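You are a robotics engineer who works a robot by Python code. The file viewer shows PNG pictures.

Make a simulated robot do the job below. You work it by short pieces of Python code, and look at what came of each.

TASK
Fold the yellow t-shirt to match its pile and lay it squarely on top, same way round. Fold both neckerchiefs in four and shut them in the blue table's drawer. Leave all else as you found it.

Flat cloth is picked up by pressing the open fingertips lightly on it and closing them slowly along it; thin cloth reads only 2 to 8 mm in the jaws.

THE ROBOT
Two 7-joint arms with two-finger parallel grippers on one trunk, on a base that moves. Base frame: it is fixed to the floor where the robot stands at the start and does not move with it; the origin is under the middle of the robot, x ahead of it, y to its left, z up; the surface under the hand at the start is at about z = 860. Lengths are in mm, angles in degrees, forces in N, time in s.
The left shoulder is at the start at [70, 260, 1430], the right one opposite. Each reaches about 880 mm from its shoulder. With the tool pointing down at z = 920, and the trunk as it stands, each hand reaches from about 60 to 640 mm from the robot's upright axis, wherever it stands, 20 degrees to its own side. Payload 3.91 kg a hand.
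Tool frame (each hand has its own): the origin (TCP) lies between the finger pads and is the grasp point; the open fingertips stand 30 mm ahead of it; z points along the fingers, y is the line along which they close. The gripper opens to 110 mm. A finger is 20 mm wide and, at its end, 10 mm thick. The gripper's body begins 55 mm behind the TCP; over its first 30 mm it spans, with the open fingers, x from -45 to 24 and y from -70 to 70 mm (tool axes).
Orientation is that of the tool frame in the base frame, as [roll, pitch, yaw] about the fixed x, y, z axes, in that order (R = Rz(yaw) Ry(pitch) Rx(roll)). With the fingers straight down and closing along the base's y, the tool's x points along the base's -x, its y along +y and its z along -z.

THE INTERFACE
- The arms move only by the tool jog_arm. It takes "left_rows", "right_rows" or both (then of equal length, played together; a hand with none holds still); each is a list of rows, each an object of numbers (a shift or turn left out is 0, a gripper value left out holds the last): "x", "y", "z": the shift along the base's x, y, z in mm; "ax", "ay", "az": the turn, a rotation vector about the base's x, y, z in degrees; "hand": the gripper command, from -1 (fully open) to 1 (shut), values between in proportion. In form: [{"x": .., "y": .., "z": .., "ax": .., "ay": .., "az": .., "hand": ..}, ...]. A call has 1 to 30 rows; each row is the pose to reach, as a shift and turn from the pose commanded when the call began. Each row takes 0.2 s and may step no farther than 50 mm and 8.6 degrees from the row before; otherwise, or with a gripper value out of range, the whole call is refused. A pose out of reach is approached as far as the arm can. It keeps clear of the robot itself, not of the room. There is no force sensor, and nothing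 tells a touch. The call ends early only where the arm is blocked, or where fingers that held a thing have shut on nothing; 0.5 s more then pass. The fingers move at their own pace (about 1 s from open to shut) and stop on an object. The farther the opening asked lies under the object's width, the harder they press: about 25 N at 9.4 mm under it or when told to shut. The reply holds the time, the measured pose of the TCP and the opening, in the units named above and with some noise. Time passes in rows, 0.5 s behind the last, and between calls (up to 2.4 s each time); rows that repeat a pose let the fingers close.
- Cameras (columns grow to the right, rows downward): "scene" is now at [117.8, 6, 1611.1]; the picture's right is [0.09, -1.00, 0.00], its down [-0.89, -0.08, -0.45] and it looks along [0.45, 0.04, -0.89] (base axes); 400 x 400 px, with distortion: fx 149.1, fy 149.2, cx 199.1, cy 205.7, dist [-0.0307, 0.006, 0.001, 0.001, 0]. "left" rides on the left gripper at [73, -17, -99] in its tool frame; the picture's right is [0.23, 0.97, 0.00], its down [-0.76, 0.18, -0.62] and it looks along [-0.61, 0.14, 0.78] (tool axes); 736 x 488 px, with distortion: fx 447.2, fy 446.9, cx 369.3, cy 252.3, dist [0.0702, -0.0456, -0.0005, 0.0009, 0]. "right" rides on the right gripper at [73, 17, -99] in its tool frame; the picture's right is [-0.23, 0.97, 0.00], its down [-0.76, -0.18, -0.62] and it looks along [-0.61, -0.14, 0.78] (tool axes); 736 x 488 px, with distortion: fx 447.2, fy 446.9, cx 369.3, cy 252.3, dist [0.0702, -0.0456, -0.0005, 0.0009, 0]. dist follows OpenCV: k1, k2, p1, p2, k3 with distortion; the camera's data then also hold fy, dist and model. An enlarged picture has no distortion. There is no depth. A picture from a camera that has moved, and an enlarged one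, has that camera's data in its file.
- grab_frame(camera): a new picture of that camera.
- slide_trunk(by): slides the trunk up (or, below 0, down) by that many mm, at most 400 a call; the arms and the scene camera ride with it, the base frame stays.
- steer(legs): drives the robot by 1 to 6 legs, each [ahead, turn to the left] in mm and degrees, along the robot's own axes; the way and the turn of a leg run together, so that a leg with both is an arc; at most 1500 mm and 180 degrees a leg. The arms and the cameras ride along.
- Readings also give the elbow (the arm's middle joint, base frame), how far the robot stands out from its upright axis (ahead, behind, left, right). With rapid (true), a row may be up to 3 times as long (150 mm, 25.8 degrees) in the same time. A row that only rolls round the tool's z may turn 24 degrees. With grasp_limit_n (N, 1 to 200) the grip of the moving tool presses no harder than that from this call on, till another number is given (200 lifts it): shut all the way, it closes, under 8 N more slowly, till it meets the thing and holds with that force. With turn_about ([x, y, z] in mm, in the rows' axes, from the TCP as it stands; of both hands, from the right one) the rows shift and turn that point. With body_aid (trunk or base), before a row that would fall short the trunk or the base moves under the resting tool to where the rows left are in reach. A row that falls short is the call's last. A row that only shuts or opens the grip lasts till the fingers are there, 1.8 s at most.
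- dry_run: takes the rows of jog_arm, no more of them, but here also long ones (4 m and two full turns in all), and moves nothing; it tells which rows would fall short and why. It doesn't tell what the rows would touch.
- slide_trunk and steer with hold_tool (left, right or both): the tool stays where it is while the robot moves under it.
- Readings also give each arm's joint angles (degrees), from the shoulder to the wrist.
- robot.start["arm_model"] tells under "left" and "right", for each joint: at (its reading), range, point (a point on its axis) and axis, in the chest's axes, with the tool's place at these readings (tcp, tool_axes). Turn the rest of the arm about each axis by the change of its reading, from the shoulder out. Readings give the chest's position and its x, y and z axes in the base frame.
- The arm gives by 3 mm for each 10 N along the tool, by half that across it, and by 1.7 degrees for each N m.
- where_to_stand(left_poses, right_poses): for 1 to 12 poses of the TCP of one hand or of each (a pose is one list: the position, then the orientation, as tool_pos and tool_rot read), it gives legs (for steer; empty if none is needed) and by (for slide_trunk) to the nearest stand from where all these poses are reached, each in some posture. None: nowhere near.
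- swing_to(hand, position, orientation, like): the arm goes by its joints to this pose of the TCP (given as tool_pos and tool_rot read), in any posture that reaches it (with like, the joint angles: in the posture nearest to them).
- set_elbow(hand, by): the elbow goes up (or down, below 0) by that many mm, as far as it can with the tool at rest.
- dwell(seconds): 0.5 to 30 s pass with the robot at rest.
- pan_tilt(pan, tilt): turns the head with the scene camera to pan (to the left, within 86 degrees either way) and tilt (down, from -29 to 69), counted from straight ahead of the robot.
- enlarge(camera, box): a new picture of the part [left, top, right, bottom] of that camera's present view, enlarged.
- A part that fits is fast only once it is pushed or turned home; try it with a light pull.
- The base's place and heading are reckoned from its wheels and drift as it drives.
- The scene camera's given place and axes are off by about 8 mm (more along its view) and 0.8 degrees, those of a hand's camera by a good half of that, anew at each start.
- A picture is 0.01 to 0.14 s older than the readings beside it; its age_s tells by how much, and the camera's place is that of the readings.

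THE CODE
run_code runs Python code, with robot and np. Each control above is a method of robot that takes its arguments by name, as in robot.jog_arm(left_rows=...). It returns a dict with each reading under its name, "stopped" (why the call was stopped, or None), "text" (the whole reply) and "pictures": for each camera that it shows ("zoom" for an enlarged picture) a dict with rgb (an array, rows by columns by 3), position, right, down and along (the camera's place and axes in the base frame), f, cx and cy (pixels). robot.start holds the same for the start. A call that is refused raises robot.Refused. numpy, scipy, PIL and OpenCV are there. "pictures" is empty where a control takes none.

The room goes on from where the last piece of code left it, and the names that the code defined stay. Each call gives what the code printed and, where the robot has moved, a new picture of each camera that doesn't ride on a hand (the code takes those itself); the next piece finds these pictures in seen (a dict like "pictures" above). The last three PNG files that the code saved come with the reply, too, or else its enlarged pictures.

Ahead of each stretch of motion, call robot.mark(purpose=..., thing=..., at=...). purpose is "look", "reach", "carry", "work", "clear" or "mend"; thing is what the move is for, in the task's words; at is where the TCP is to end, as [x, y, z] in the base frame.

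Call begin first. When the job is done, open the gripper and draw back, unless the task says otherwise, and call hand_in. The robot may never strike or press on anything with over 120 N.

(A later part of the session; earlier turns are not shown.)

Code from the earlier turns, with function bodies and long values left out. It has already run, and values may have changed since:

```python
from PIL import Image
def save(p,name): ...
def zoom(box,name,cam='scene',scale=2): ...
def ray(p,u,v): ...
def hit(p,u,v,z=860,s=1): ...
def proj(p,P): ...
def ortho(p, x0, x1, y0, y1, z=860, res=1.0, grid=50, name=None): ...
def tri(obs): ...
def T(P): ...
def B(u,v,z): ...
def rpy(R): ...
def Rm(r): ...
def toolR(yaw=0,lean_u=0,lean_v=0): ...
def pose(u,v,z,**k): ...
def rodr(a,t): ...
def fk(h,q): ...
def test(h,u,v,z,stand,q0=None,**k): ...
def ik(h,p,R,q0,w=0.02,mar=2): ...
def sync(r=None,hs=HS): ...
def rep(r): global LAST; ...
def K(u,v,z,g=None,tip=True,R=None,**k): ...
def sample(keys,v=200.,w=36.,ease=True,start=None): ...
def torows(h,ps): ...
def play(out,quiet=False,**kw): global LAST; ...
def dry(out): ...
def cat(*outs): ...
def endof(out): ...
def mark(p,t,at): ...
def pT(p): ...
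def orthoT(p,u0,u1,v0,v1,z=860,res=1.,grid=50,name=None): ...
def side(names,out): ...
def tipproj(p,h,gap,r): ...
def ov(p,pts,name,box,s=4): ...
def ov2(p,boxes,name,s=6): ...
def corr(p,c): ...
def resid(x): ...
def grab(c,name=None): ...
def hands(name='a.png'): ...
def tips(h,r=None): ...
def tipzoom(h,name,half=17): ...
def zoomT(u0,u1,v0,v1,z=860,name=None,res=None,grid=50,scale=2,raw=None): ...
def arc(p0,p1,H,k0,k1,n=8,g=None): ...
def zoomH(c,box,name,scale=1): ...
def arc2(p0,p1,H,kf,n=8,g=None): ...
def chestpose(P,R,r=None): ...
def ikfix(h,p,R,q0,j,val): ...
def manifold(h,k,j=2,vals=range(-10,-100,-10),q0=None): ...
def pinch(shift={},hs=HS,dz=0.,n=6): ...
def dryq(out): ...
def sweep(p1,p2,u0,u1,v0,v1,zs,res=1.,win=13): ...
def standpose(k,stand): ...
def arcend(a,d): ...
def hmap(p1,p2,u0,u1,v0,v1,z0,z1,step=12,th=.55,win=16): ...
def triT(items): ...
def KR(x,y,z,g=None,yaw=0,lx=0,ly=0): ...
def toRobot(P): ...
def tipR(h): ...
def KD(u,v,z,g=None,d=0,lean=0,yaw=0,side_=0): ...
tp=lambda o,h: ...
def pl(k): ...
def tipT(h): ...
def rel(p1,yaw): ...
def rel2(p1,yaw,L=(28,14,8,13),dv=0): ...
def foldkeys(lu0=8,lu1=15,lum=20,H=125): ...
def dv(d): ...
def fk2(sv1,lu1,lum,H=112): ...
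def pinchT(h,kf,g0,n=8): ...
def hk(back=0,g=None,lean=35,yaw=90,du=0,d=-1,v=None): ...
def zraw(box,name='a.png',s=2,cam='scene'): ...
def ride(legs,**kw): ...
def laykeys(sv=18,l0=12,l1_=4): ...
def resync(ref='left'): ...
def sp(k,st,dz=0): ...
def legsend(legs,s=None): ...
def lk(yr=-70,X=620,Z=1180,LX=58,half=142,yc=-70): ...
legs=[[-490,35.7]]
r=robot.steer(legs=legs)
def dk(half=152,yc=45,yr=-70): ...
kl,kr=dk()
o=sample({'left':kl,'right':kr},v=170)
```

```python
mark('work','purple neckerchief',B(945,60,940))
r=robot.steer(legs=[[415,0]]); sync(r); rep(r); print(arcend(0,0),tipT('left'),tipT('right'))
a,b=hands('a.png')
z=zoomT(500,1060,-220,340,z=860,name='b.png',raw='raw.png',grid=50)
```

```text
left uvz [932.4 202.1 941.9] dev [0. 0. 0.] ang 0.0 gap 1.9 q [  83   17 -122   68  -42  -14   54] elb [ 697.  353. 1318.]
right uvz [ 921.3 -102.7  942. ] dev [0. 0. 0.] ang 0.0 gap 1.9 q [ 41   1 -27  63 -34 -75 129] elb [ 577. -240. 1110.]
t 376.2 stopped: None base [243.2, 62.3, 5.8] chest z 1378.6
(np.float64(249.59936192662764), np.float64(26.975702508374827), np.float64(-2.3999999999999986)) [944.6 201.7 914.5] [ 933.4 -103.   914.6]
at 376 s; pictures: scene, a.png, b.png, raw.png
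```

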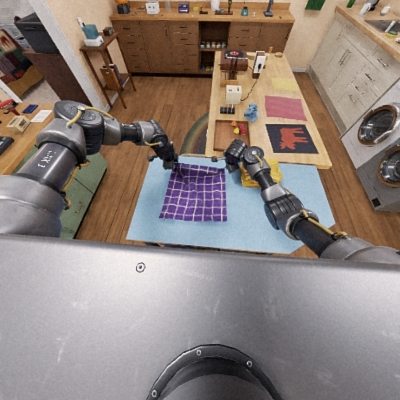

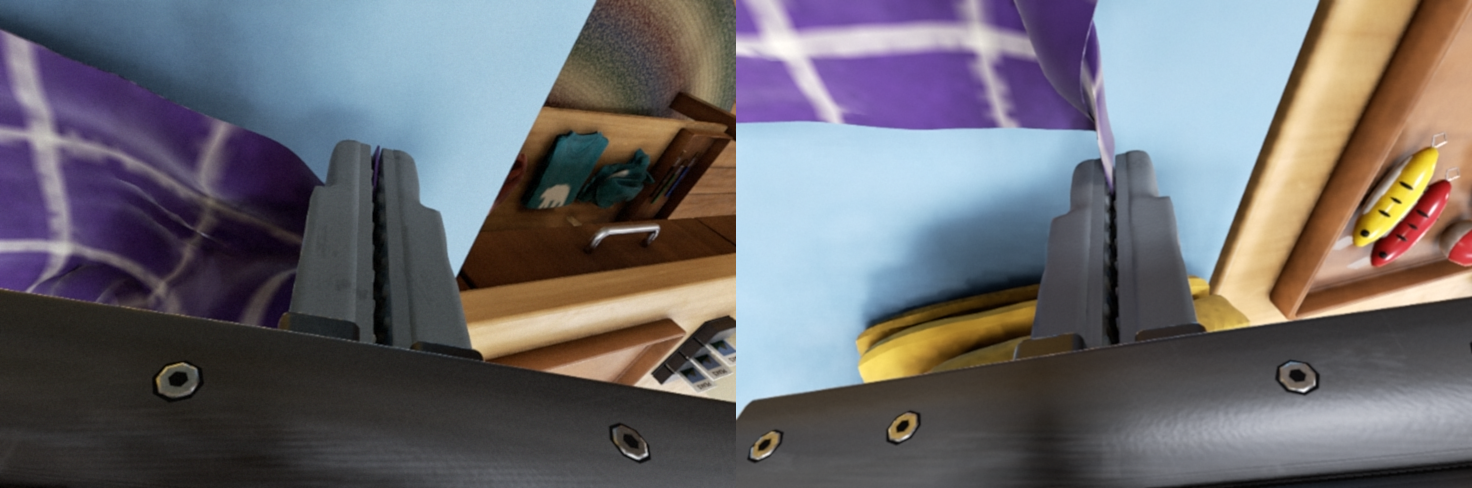

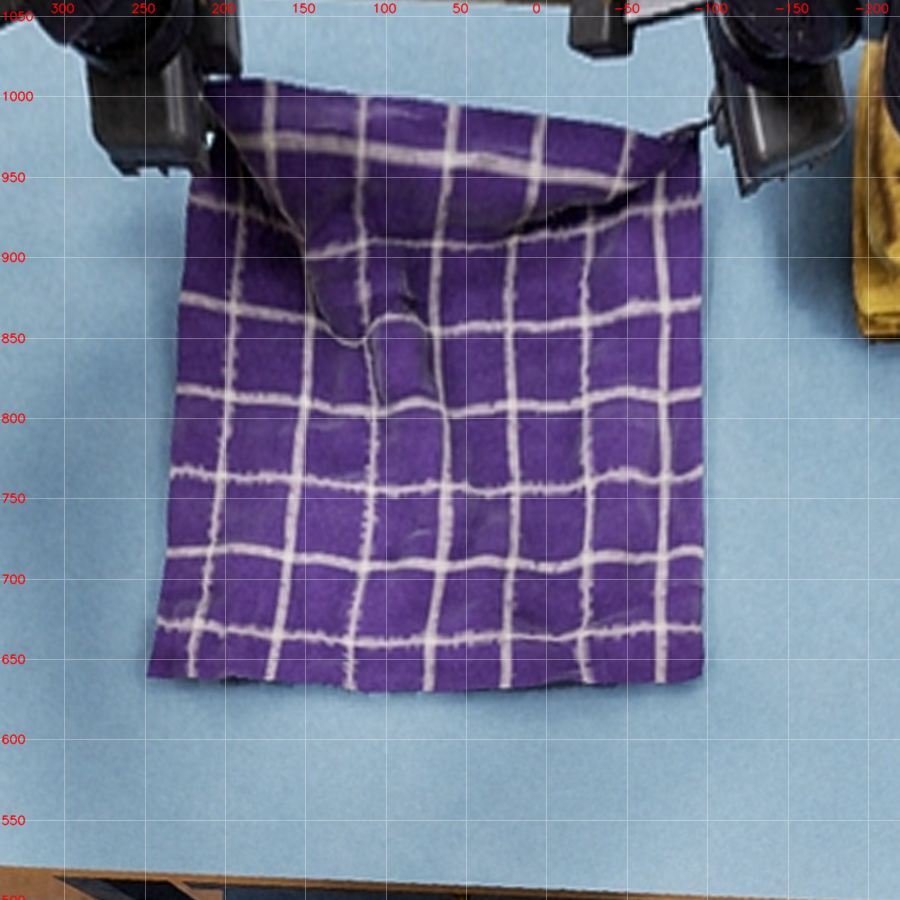

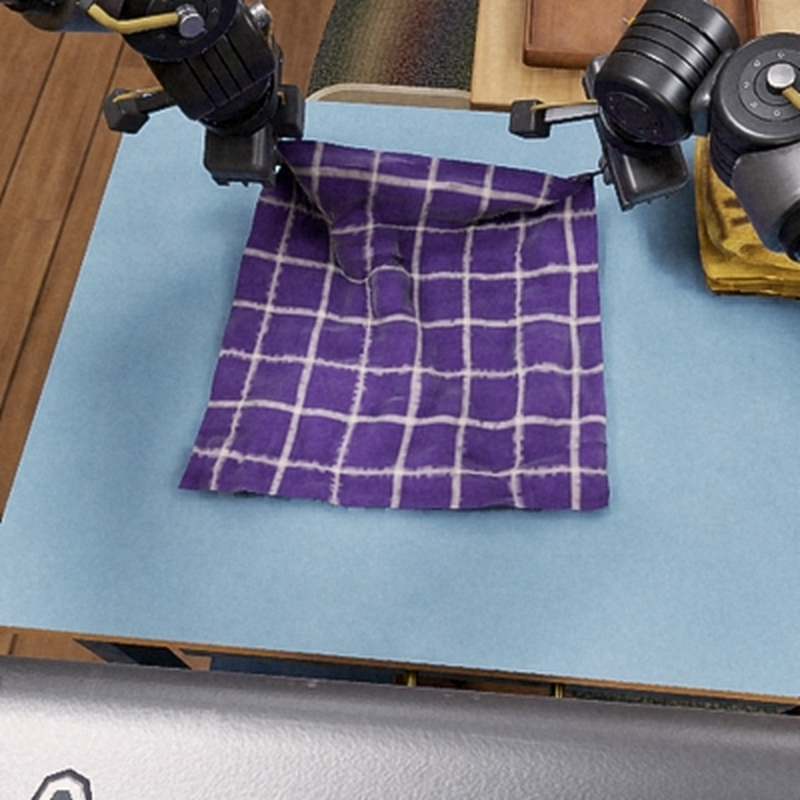

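```python
L0=tipT('left'); R0_=tipT('right')
def f1keys(sl=16,sr=-10,yr1=-70,lean1=35):
    kl=[];kr=[]
    for f,u,z in [(.2,905,960),(.45,835,985),(.7,755,958),(.88,695,912),(1,660,879)]:
        g=min(1,f*1.4); ln=24+(lean1-24)*min(1,f*1.6)
        half=152.3+5*g; vc=49.5+(74.5-49.5)*min(1,f*1.25); du=5.6*(1-min(1,f*1.5))
        kl.append(KD(u+du,vc+half,z,0,d=-2.4*(1-g),lean=ln,yaw=-90,side_=sl*g))
        kr.append(KD(u-du,vc-half,z,0,d=-2.4*(1-g),lean=ln,yaw=-70+(yr1+70)*f,side_=sr*g))
    return kl,kr
s0=arcend(0,0)
for a in [dict(),dict(sl=10,sr=-5),dict(sl=0,sr=0),dict(yr1=-45)]:
    kl,kr=f1keys(**a); o=sample({'left':kl,'right':kr},v=[120,150,150,130,90]); print(a,'arms only',dryq(o)[1][:230])
    st=arcend(-90,0)
    kl2=[kl[0],(kl[0][0]+np.array([0,0,15]),kl[0][1],0)]+[standpose(k,st) for k in kl[2:]]; kr2=[kr[0],(kr[0][0]+np.array([0,0,15]),kr[0][1],0)]+[standpose(k,st) for k in kr[2:]]
    o=sample({'left':kl2,'right':kr2},v=[120,150,150,130,90]); print('   base back',dryq(o)[1][:230])
```

```text
{} arms only left hand would fall short: row 12, 13, 14, 15 (row 12: joint 3, 5 at its end (1 is at the shoulder); short by 12.0 mm and 1.0 degrees; another posture of the arm reaches the last pose; with body_aid the robot looks for a place fr
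   base back every row is in reach
{'sl': 10, 'sr': -5} arms only every row is in reach
   base back every row is in reach
{'sl': 0, 'sr': 0} arms only every row is in reach
   base back every row is in reach
{'yr1': -45} arms only left hand would fall short: row 12, 13, 14, 15 (row 12: joint 3, 5 at its end (1 is at the shoulder); short by 12.0 mm and 1.0 degrees; another posture of the arm reaches the last pose; with body_aid the robot looks for a place fr
   base back every row is in reach
at 376 s; pictures: scene
```

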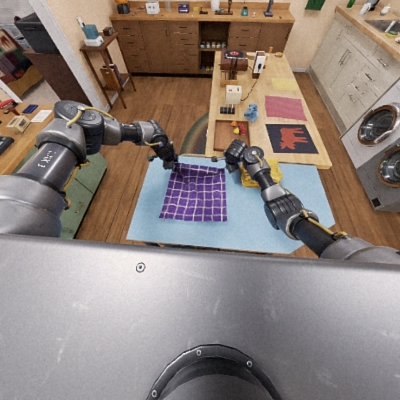

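```python
kl,kr=f1keys()
mark('work','purple neckerchief',kl[-1][0])
k1l=[kl[0],KD(*(tipT('left')*[0,0,0]+[905,kl and T(kl[1][0]+30*kl[1][1][:,2])[1],982]),0,d=-1,lean=31,yaw=-90,side_=9)]
vL=T(kl[1][0]+30*kl[1][1][:,2])[1]; vR=T(kr[1][0]+30*kr[1][1][:,2])[1]
o=sample({'left':[KD(925,L0[1]+3,945,0,d=-2,lean=26,yaw=-90,side_=3),KD(903,vL-8,975,0,d=-1,lean=30,yaw=-90,side_=8)],
          'right':[KD(915,R0_[1]+2,945,0,d=-2,lean=26,yaw=-70,side_=-2),KD(897,vR-7,975,0,d=-1,lean=30,yaw=-70,side_=-5)]},v=110)
print(np.linalg.norm(tp(o,'left')-tp(o,'right'),axis=1).round()); ok,txt=dryq(o); print(txt)
if ok:
    play(o,quiet=True)
    r=robot.steer(legs=[[-90,0]]); sync(r); rep(r); print(arcend(0,0),tipT('left'),tipT('right'))
    z=zoomT(560,1000,-150,290,z=860,name='b.png',grid=50)
```

```text
[305. 306. 307. 309. 310.]
every row is in reach
left uvz [797.2 210.8 999.3] dev [0. 0. 0.] ang 0.0 gap 1.9 q [  90   19 -121   89  -57  -31   71] elb [ 607.  370. 1360.]
right uvz [792.3 -92.3 999.9] dev [0. 0. 0.] ang 0.0 gap 1.9 q [ 36   2 -28  84 -36 -90 132] elb [ 458. -240. 1087.]
t 380.7 stopped: None base [151.7, 49.1, 5.9] chest z 1378.5
(np.float64(157.1521348736522), np.float64(26.96120369444633), np.float64(-2.2999999999999985)) [812.2 214.6 973.6] [807.1 -95.1 974. ]
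at 381 s; pictures: scene, b.png
```

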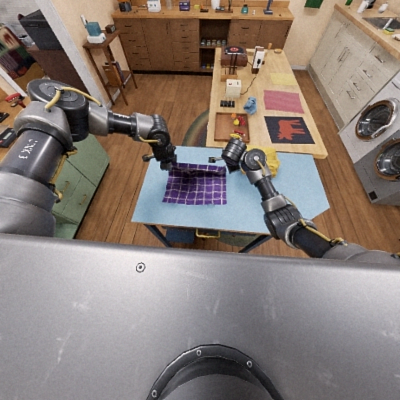

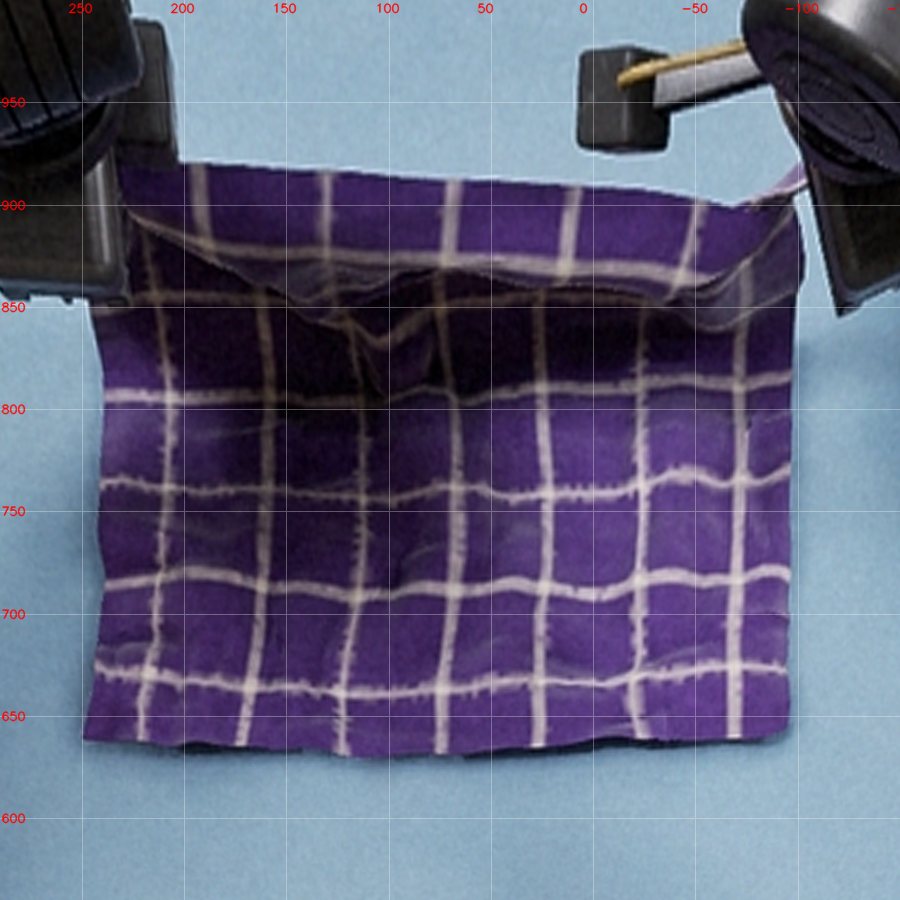

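```python
def kk(u,z,vc=77,half=157.3,ln=35,sl=16,sr=-10,g=0,yr=-70):
    return KD(u-1,vc+half,z,g,d=0,lean=ln,yaw=-90,side_=sl),KD(u+1,vc-half,z,g,d=0,lean=ln,yaw=yr,side_=sr)
P=[kk(750,958,vc=72,half=156.5,sl=14,sr=-9),kk(692,915),kk(658,880)]
o=sample({'left':[p[0] for p in P],'right':[p[1] for p in P]},v=[130,120,80]); ok,txt=dryq(o); print(txt)
if ok:
    play(o)
    a,b=hands('a.png')
    z=zoomT(560,900,-150,290,z=860,name='b.png',raw='raw.png',grid=50)
```

```text
every row is in reach
left uvz [637.8 226.5 905.5] dev [-2.2  0.   2. ] ang 0.1 gap 1.9 q [  77    8 -134  104  -79  -54  116] elb [ 600.  303. 1271.]
right uvz [639.2 -75.7 905.7] dev [-2.7 -0.3  1.6] ang 0.3 gap 1.9 q [ 32  18 -68 101 -26 -90 160] elb [ 416. -329. 1071.]
t 384.0 stopped: None base [151.6, 49.0, 5.9] chest z 1379.2
at 384 s; pictures: scene, a.png, b.png, raw.png
```

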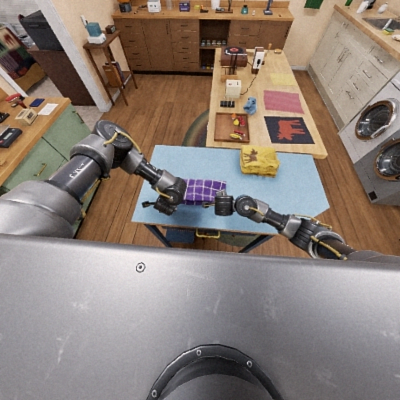

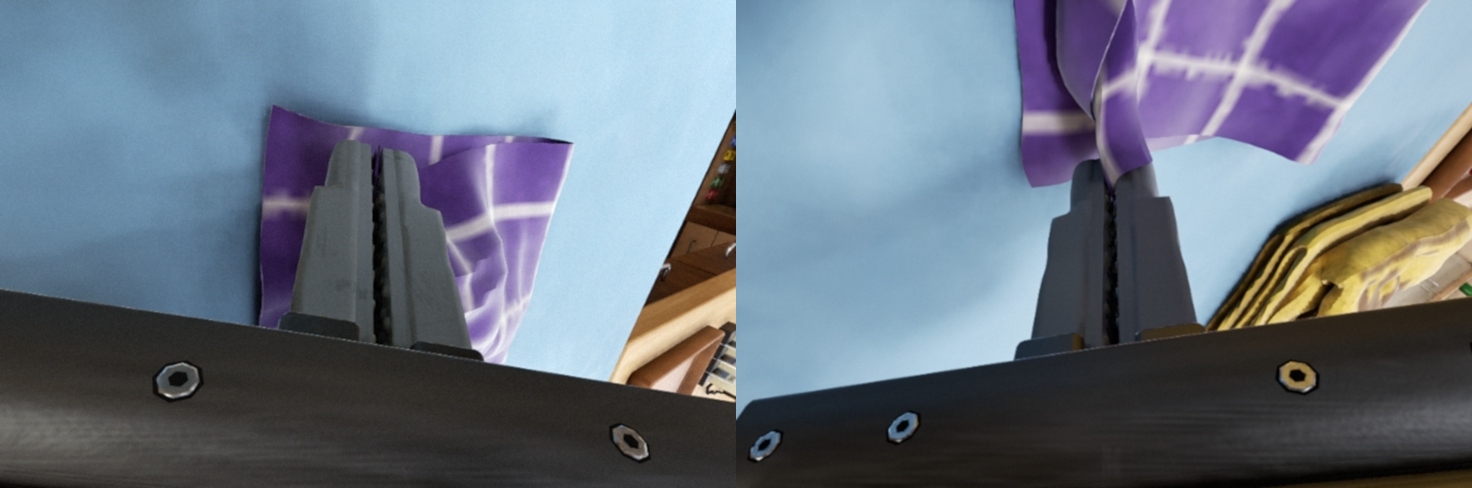

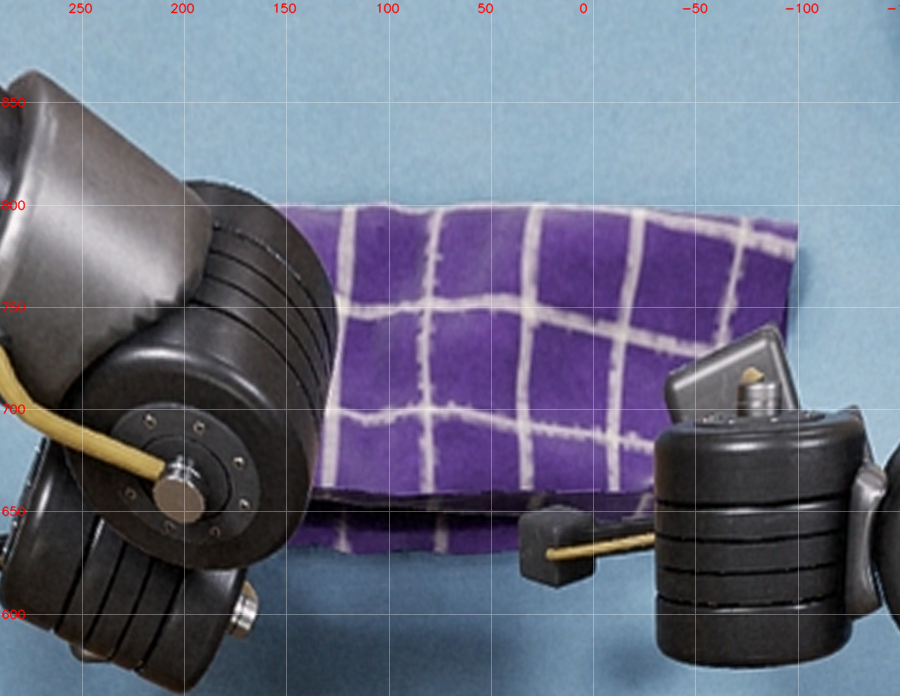

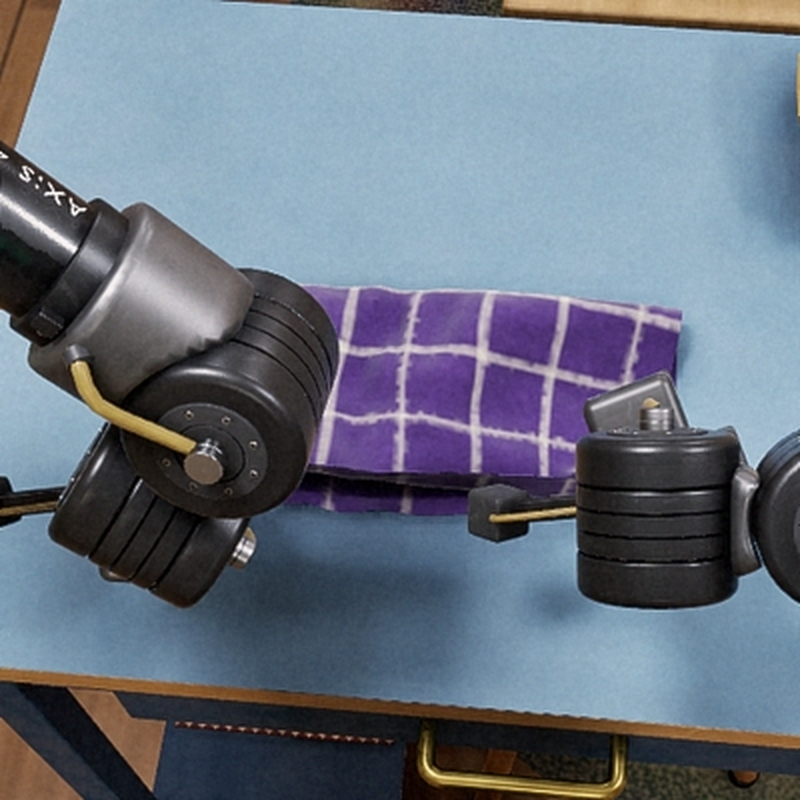

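```python
orthoT(a,600,840,130,290,863,.3,20,'t1.png'); orthoT(b,600,840,-140,20,863,.3,20,'t2.png'); side(['t1.png','t2.png'],'c.png')
print(T(a['position']),T(b['position']),tipT('left'),tipT('right'))
zr=zraw([270,0,590,210],'b.png',1.4,'right')
```

```text
[566.6 266.7 987.1] [577.   10.5 966.9] [657.  234.3 880. ] [659.  -80.3 880. ]
at 384 s; pictures: t2.png, c.png, b.png
```

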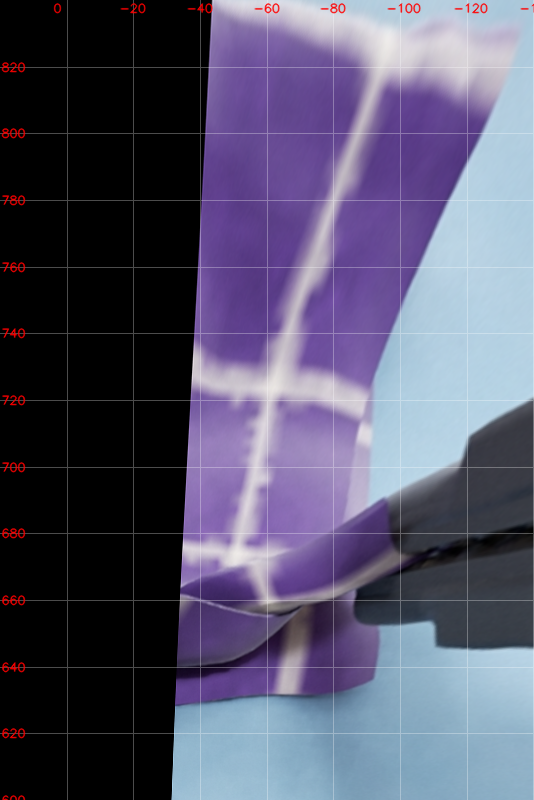

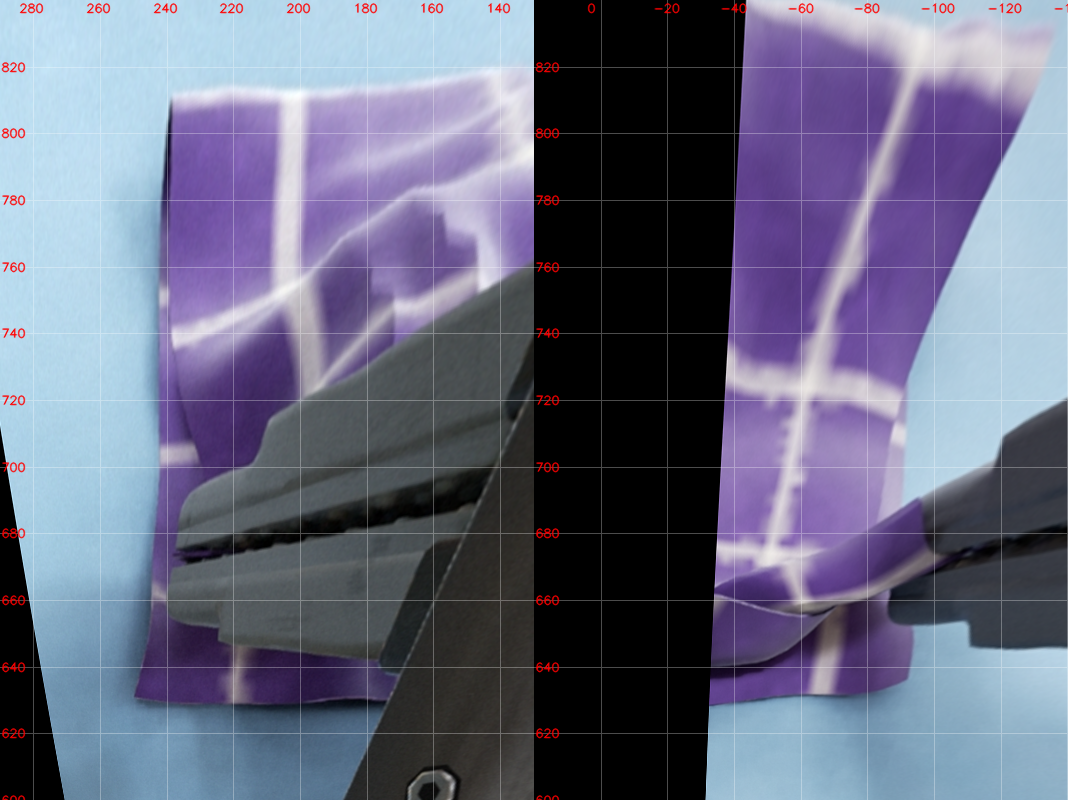

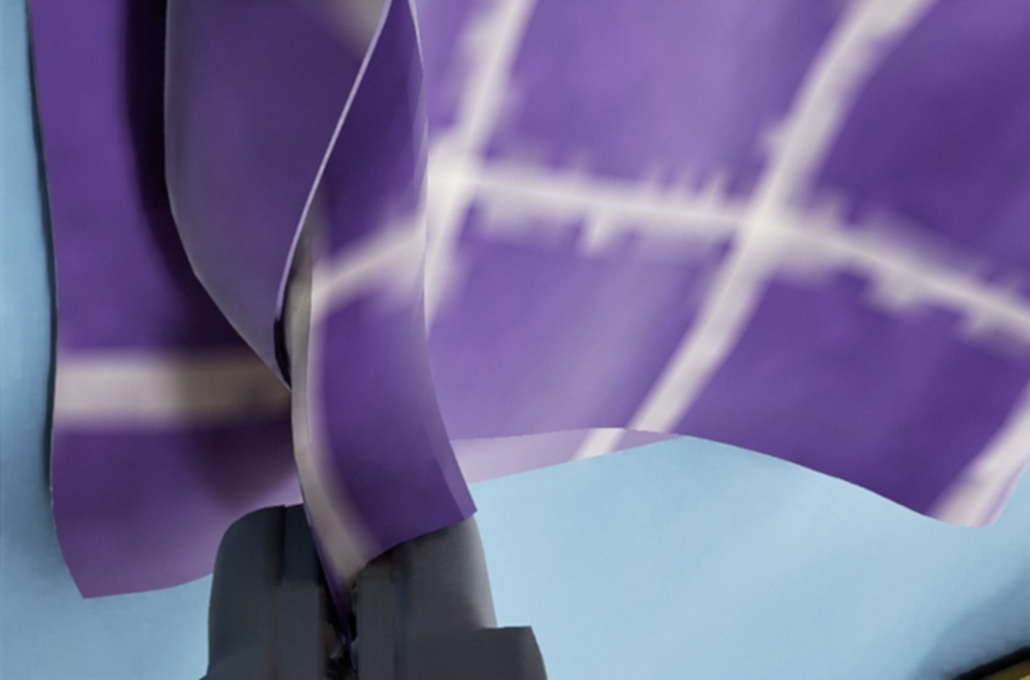

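```python
def k2(uL,zL,uR,zR,ln=35,vc=77,half=157.3,sl=16,sr=-10,g=0,yr=-70):
    return KD(uL,vc+half,zL,g,d=0,lean=ln,yaw=-90,side_=sl),KD(uR,vc-half,zR,g,d=0,lean=ln,yaw=yr,side_=sr)
P=[k2(690,935,690,935),k2(765,988,765,988,ln=32,yr=-78),k2(835,985,838,980,ln=28,yr=-85),k2(800,975,806,965,ln=28,yr=-88),k2(738,945,752,938,ln=30,yr=-88),k2(696,908,714,905,ln=30,yr=-85),k2(677,880,697,880,ln=30,yr=-85)]
o=sample({'left':[p[0] for p in P],'right':[p[1] for p in P]},v=[120,150,130,110,130,110,80]); ok,txt=dryq(o); print(len(o['left']),txt)
print(np.linalg.norm(tp(o,'left')-tp(o,'right'),axis=1).round())
if ok:
    mark('mend','purple neckerchief',P[-1][0][0])
    play(o)
    a,b=hands('a.png')
    orthoT(a,600,840,130,290,863,.3,20,'t1.png'); orthoT(b,600,840,-140,20,863,.3,20,'t2.png'); side(['t1.png','t2.png'],'c.png')
    z=zoomT(560,900,-150,290,z=860,name='b.png',grid=50)
    Image.open('a.png').save('a.png')
```

```text
19 every row is in reach
[315. 315. 315. 315. 315. 315. 315. 315. 315. 315. 315. 315. 315. 315. 315. 315. 315. 315. 315.]
left uvz [660.4 227.  907.1] dev [-1.8  0.6  2.2] ang 0.2 gap 1.9 q [  79   12 -130  101  -71  -47  100] elb [ 603.  326. 1287.]
right uvz [679.7 -75.4 907.5] dev [-2.4 -0.1  2. ] ang 0.3 gap 1.9 q [ 28  13 -58  94 -11 -89 150] elb [ 408. -298. 1058.]
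t 388.3 stopped: None base [151.6, 49.0, 5.9] chest z 1379.6
at 388 s; pictures: scene, c.png, b.png, a.png
```

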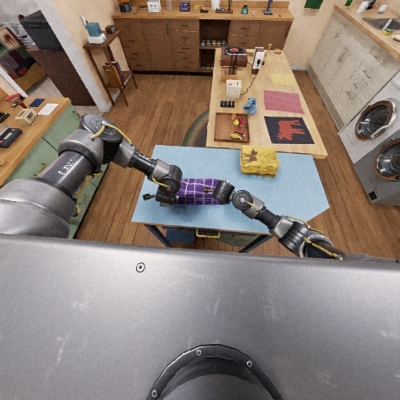

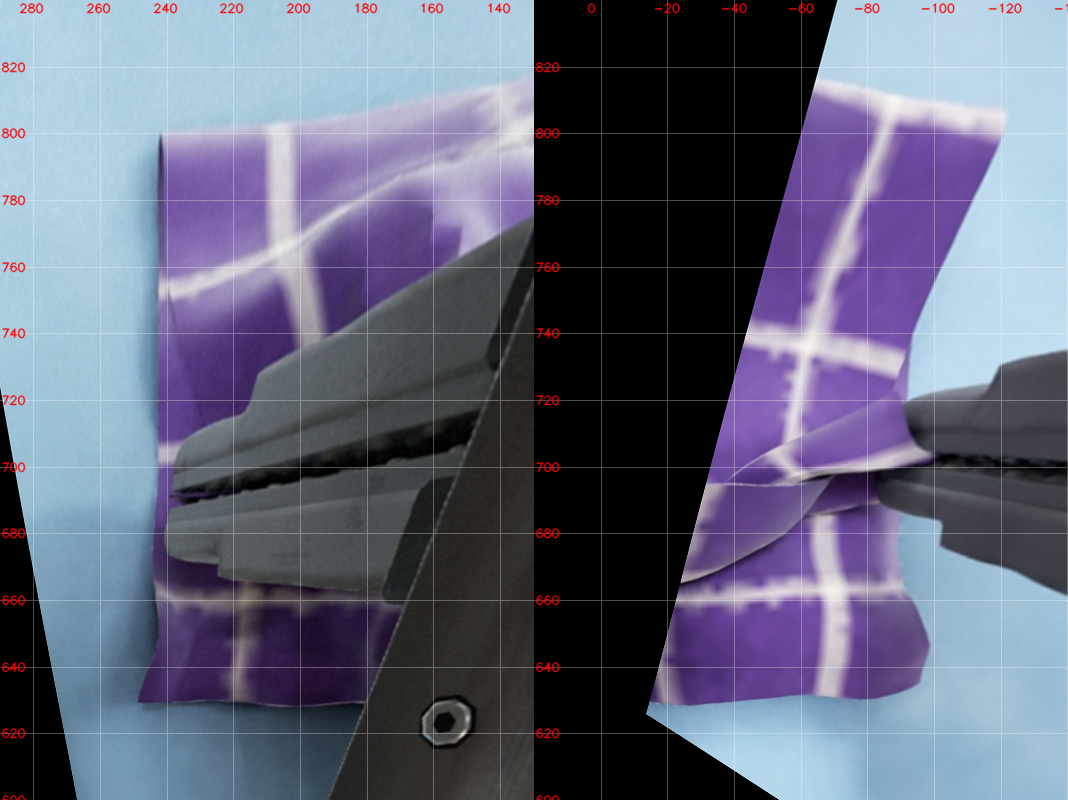

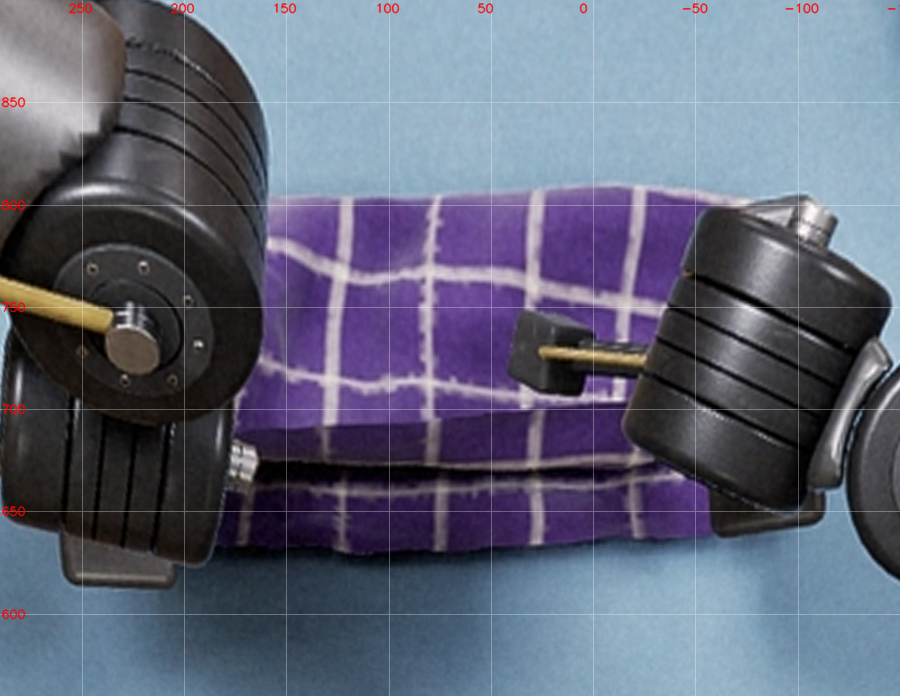

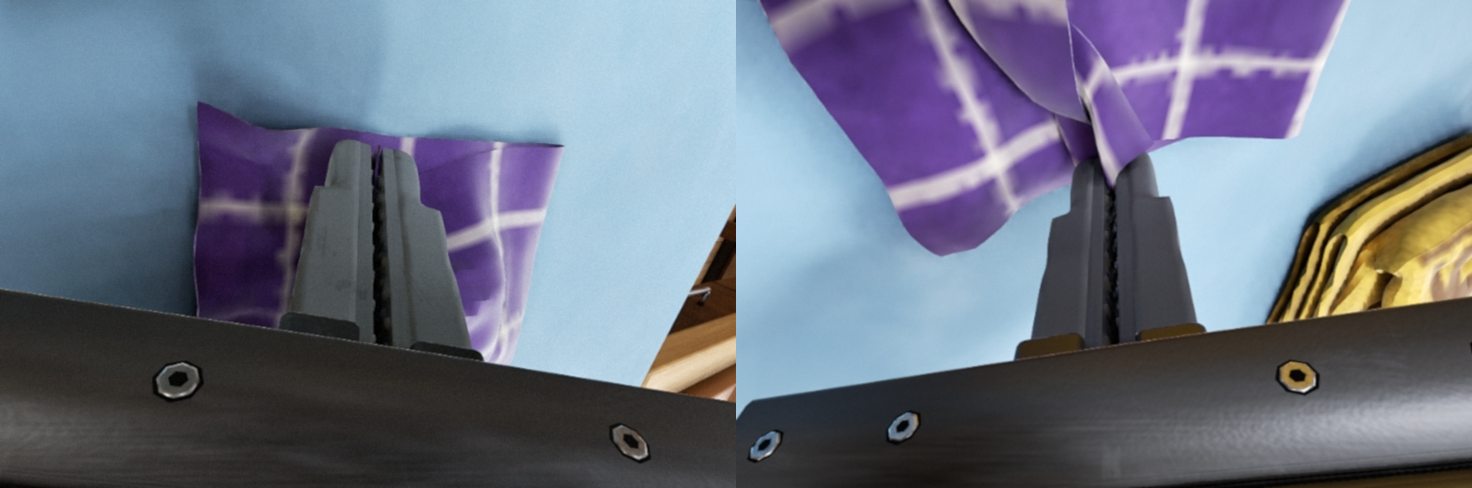

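```python
P=[k2(670,880,675,882,ln=34,yr=-85),k2(661,879,652,880,ln=38,yr=-85)]
o=sample({'left':[p[0] for p in P],'right':[p[1] for p in P]},v=[60,50]); ok,txt=dryq(o); print(len(o['left']),txt)
if ok:
    mark('work','purple neckerchief',P[-1][0][0])
    play(o)
    a,b=hands('a.png')
    orthoT(a,600,840,130,290,863,.3,20,'t1.png'); orthoT(b,600,840,-140,20,863,.3,20,'t2.png'); side(['t1.png','t2.png'],'c.png')
    z=zoomT(560,900,-150,290,z=860,name='b.png',grid=50)
    Image.open('a.png').save('a.png')
```

```text
6 every row is in reach
left uvz [641.3 226.8 903.5] dev [-1.5  0.1  1.9] ang 0.4 gap 1.9 q [  76    7 -136  103  -81  -57  119] elb [ 599.  294. 1264.]
right uvz [630.9 -75.3 904.8] dev [-2.7  0.2  1.6] ang 0.2 gap 1.9 q [ 37  20 -84 102  -4 -90 168] elb [ 437. -343. 1091.]
t 390.2 stopped: None base [151.6, 49.0, 5.9] chest z 1379.6
at 390 s; pictures: scene, c.png, b.png, a.png
```

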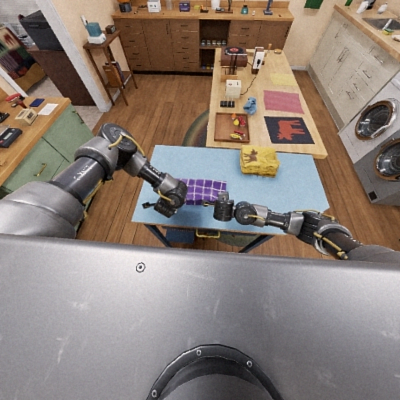

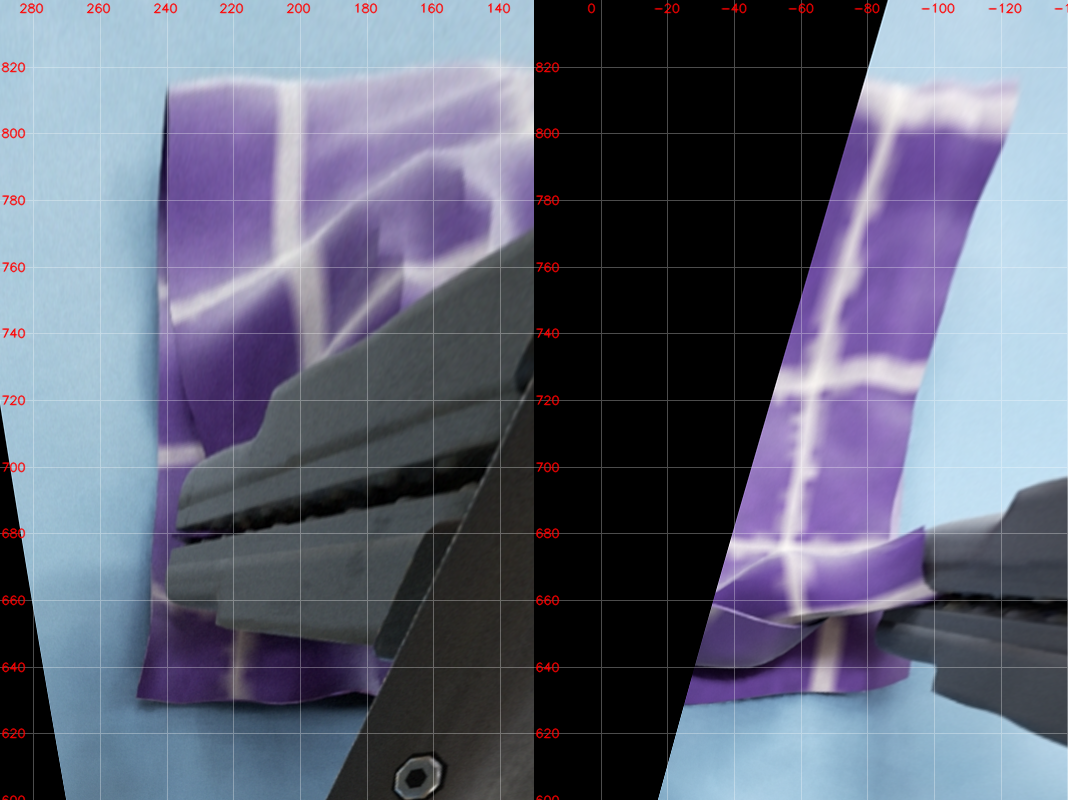

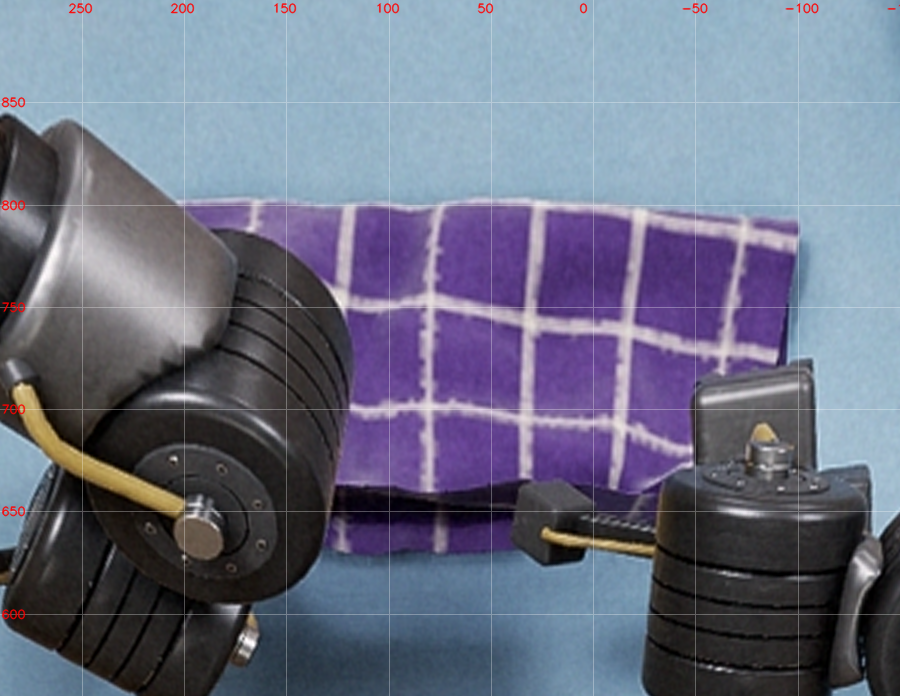

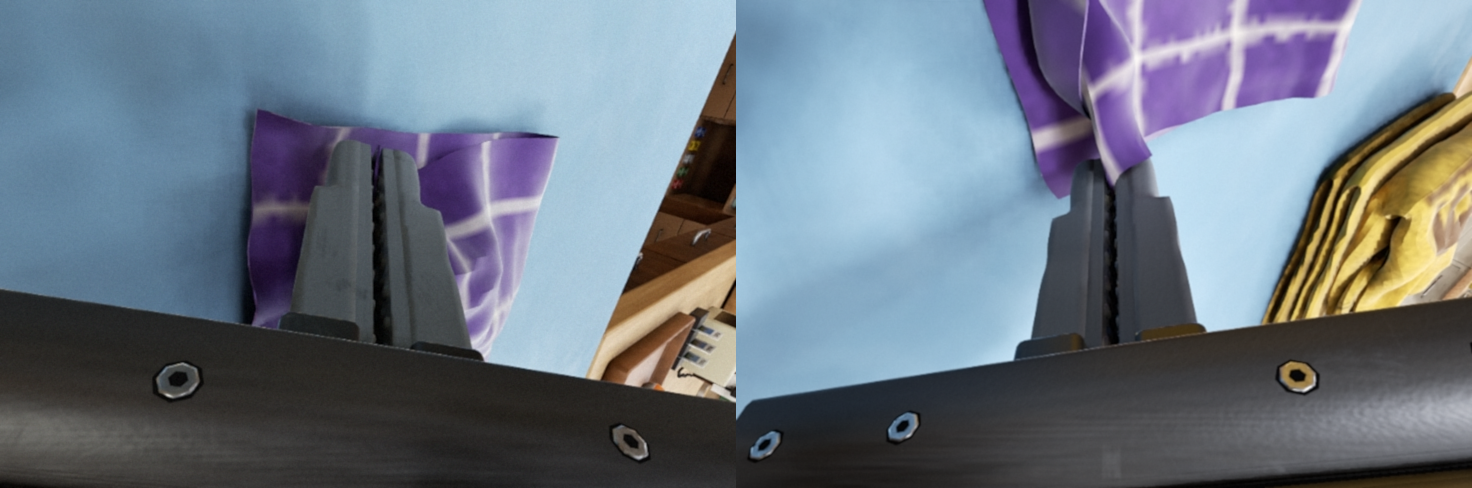

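```python
def relp(L=(32,20,14,18)):
    kl=[KD(659,235,878,16,lean=L[0],yaw=-90,side_=12),KD(646,237,872,16,lean=L[1],yaw=-90,side_=6),KD(618,241,868,16,lean=L[2],yaw=-90,side_=0),KD(616,243,905,22,lean=L[3],yaw=-92,side_=0),KD(660,275,950,34,lean=14,yaw=-120)]
    kr=[KD(650,-80,879,16,lean=L[0]+2,yaw=-80,side_=-8),KD(636,-82,873,16,lean=L[1]+4,yaw=-72,side_=-4),KD(606,-86,869,16,lean=L[2]+4,yaw=-65,side_=0),KD(606,-90,905,22,lean=L[3]+4,yaw=-55,side_=0),KD(650,-125,950,34,lean=22,yaw=-20)]
    return kl,kr
for L in [(32,20,14,18),(32,24,20,22),(34,28,26,26)]:
    kl,kr=relp(L); o=sample({'left':kl,'right':kr},v=[40,60,70,150,200],w=40); ok,txt=dryq(o); print(L,len(o['left']),txt)
    if ok: break
if ok:
    mark('clear','purple neckerchief',kl[-1][0])
    play(o)
    a,b=hands('a.png')
    z=zoomT(560,900,-150,290,z=860,name='b.png',grid=50)
    orthoT(b,580,840,-140,40,863,.3,20,'c.png')
```

```text
(32, 20, 14, 18) 12 every row is in reach
left uvz [650.7 274.9 981.4] dev [-2.1 -0.1  2.3] ang 0.3 gap 32.6 q [  90   37 -122  113  -56  -26   44] elb [ 564.  477. 1361.]
right uvz [ 636.4 -125.1  979.7] dev [-2.4 -0.1  1.9] ang 0.2 gap 33.6 q [   9   -5  -11  114  -29 -103   56] elb [ 307. -198. 1013.]
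t 393.0 stopped: None base [151.6, 49.0, 5.9] chest z 1380.2
at 393 s; pictures: scene, a.png, b.png, c.png
```

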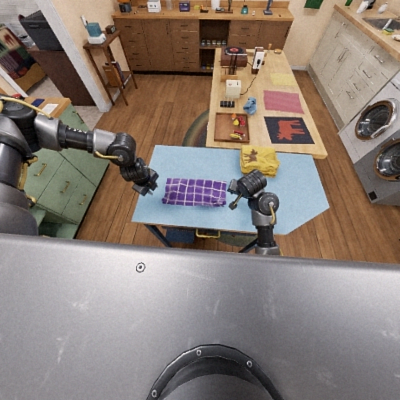

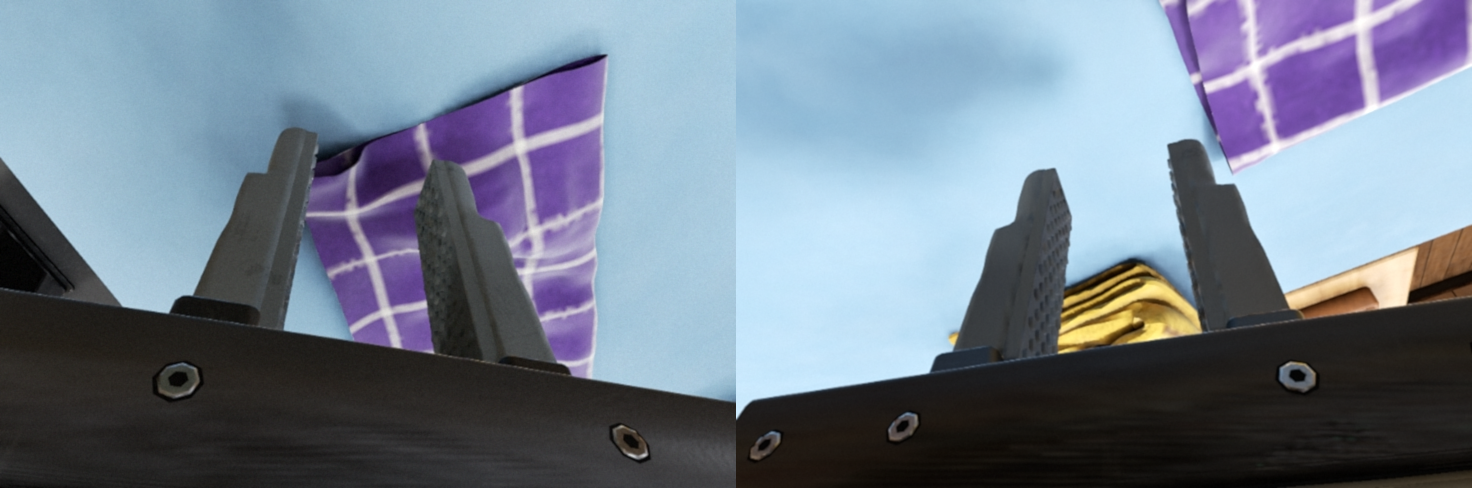

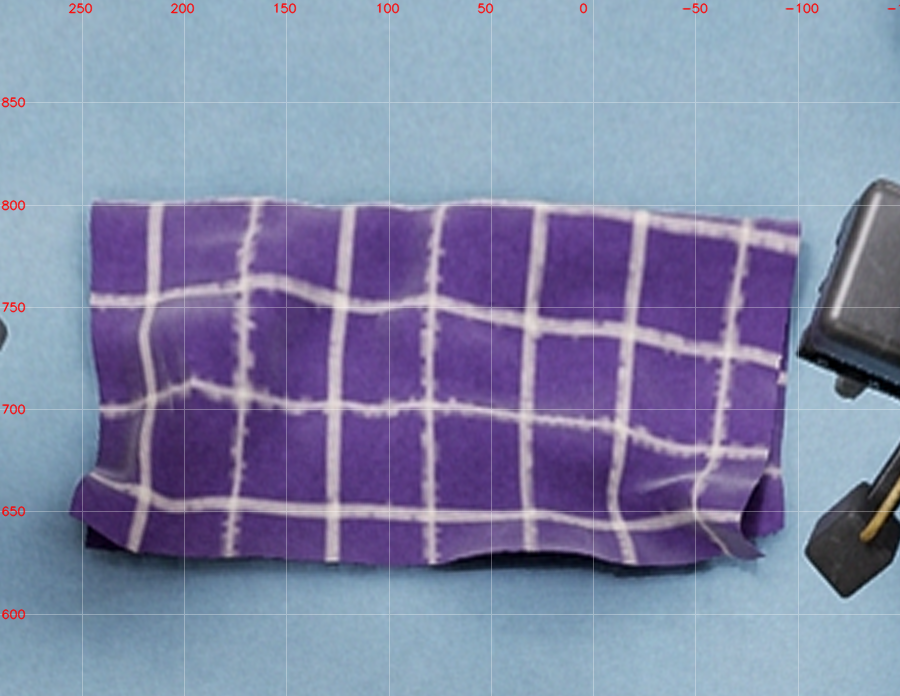

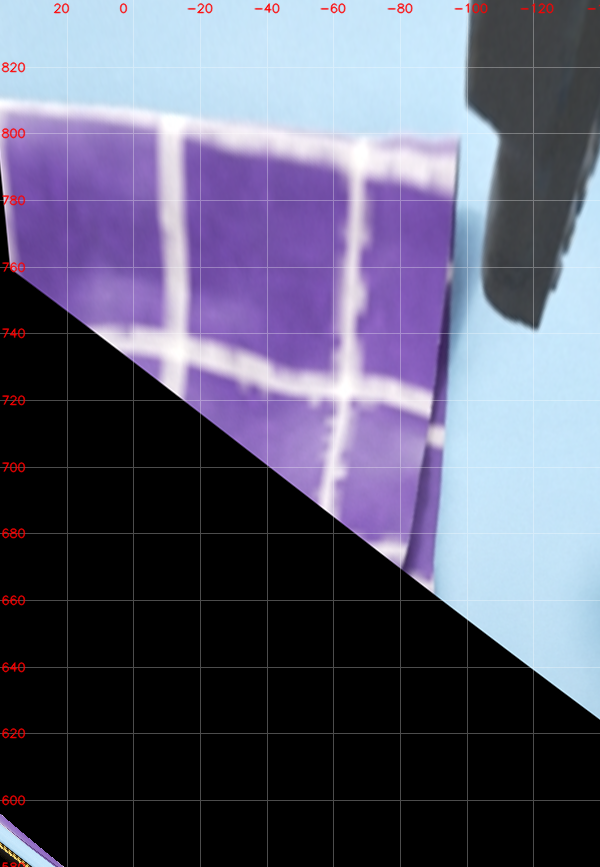

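```python
zA=zoomT(580,740,-130,30,z=865,name='a.png',raw='b.png',grid=20)
zB=zoomT(580,820,100,300,z=865,name='c.png',grid=20)
```

```text
at 393 s; pictures: a.png, b.png, c.png
```

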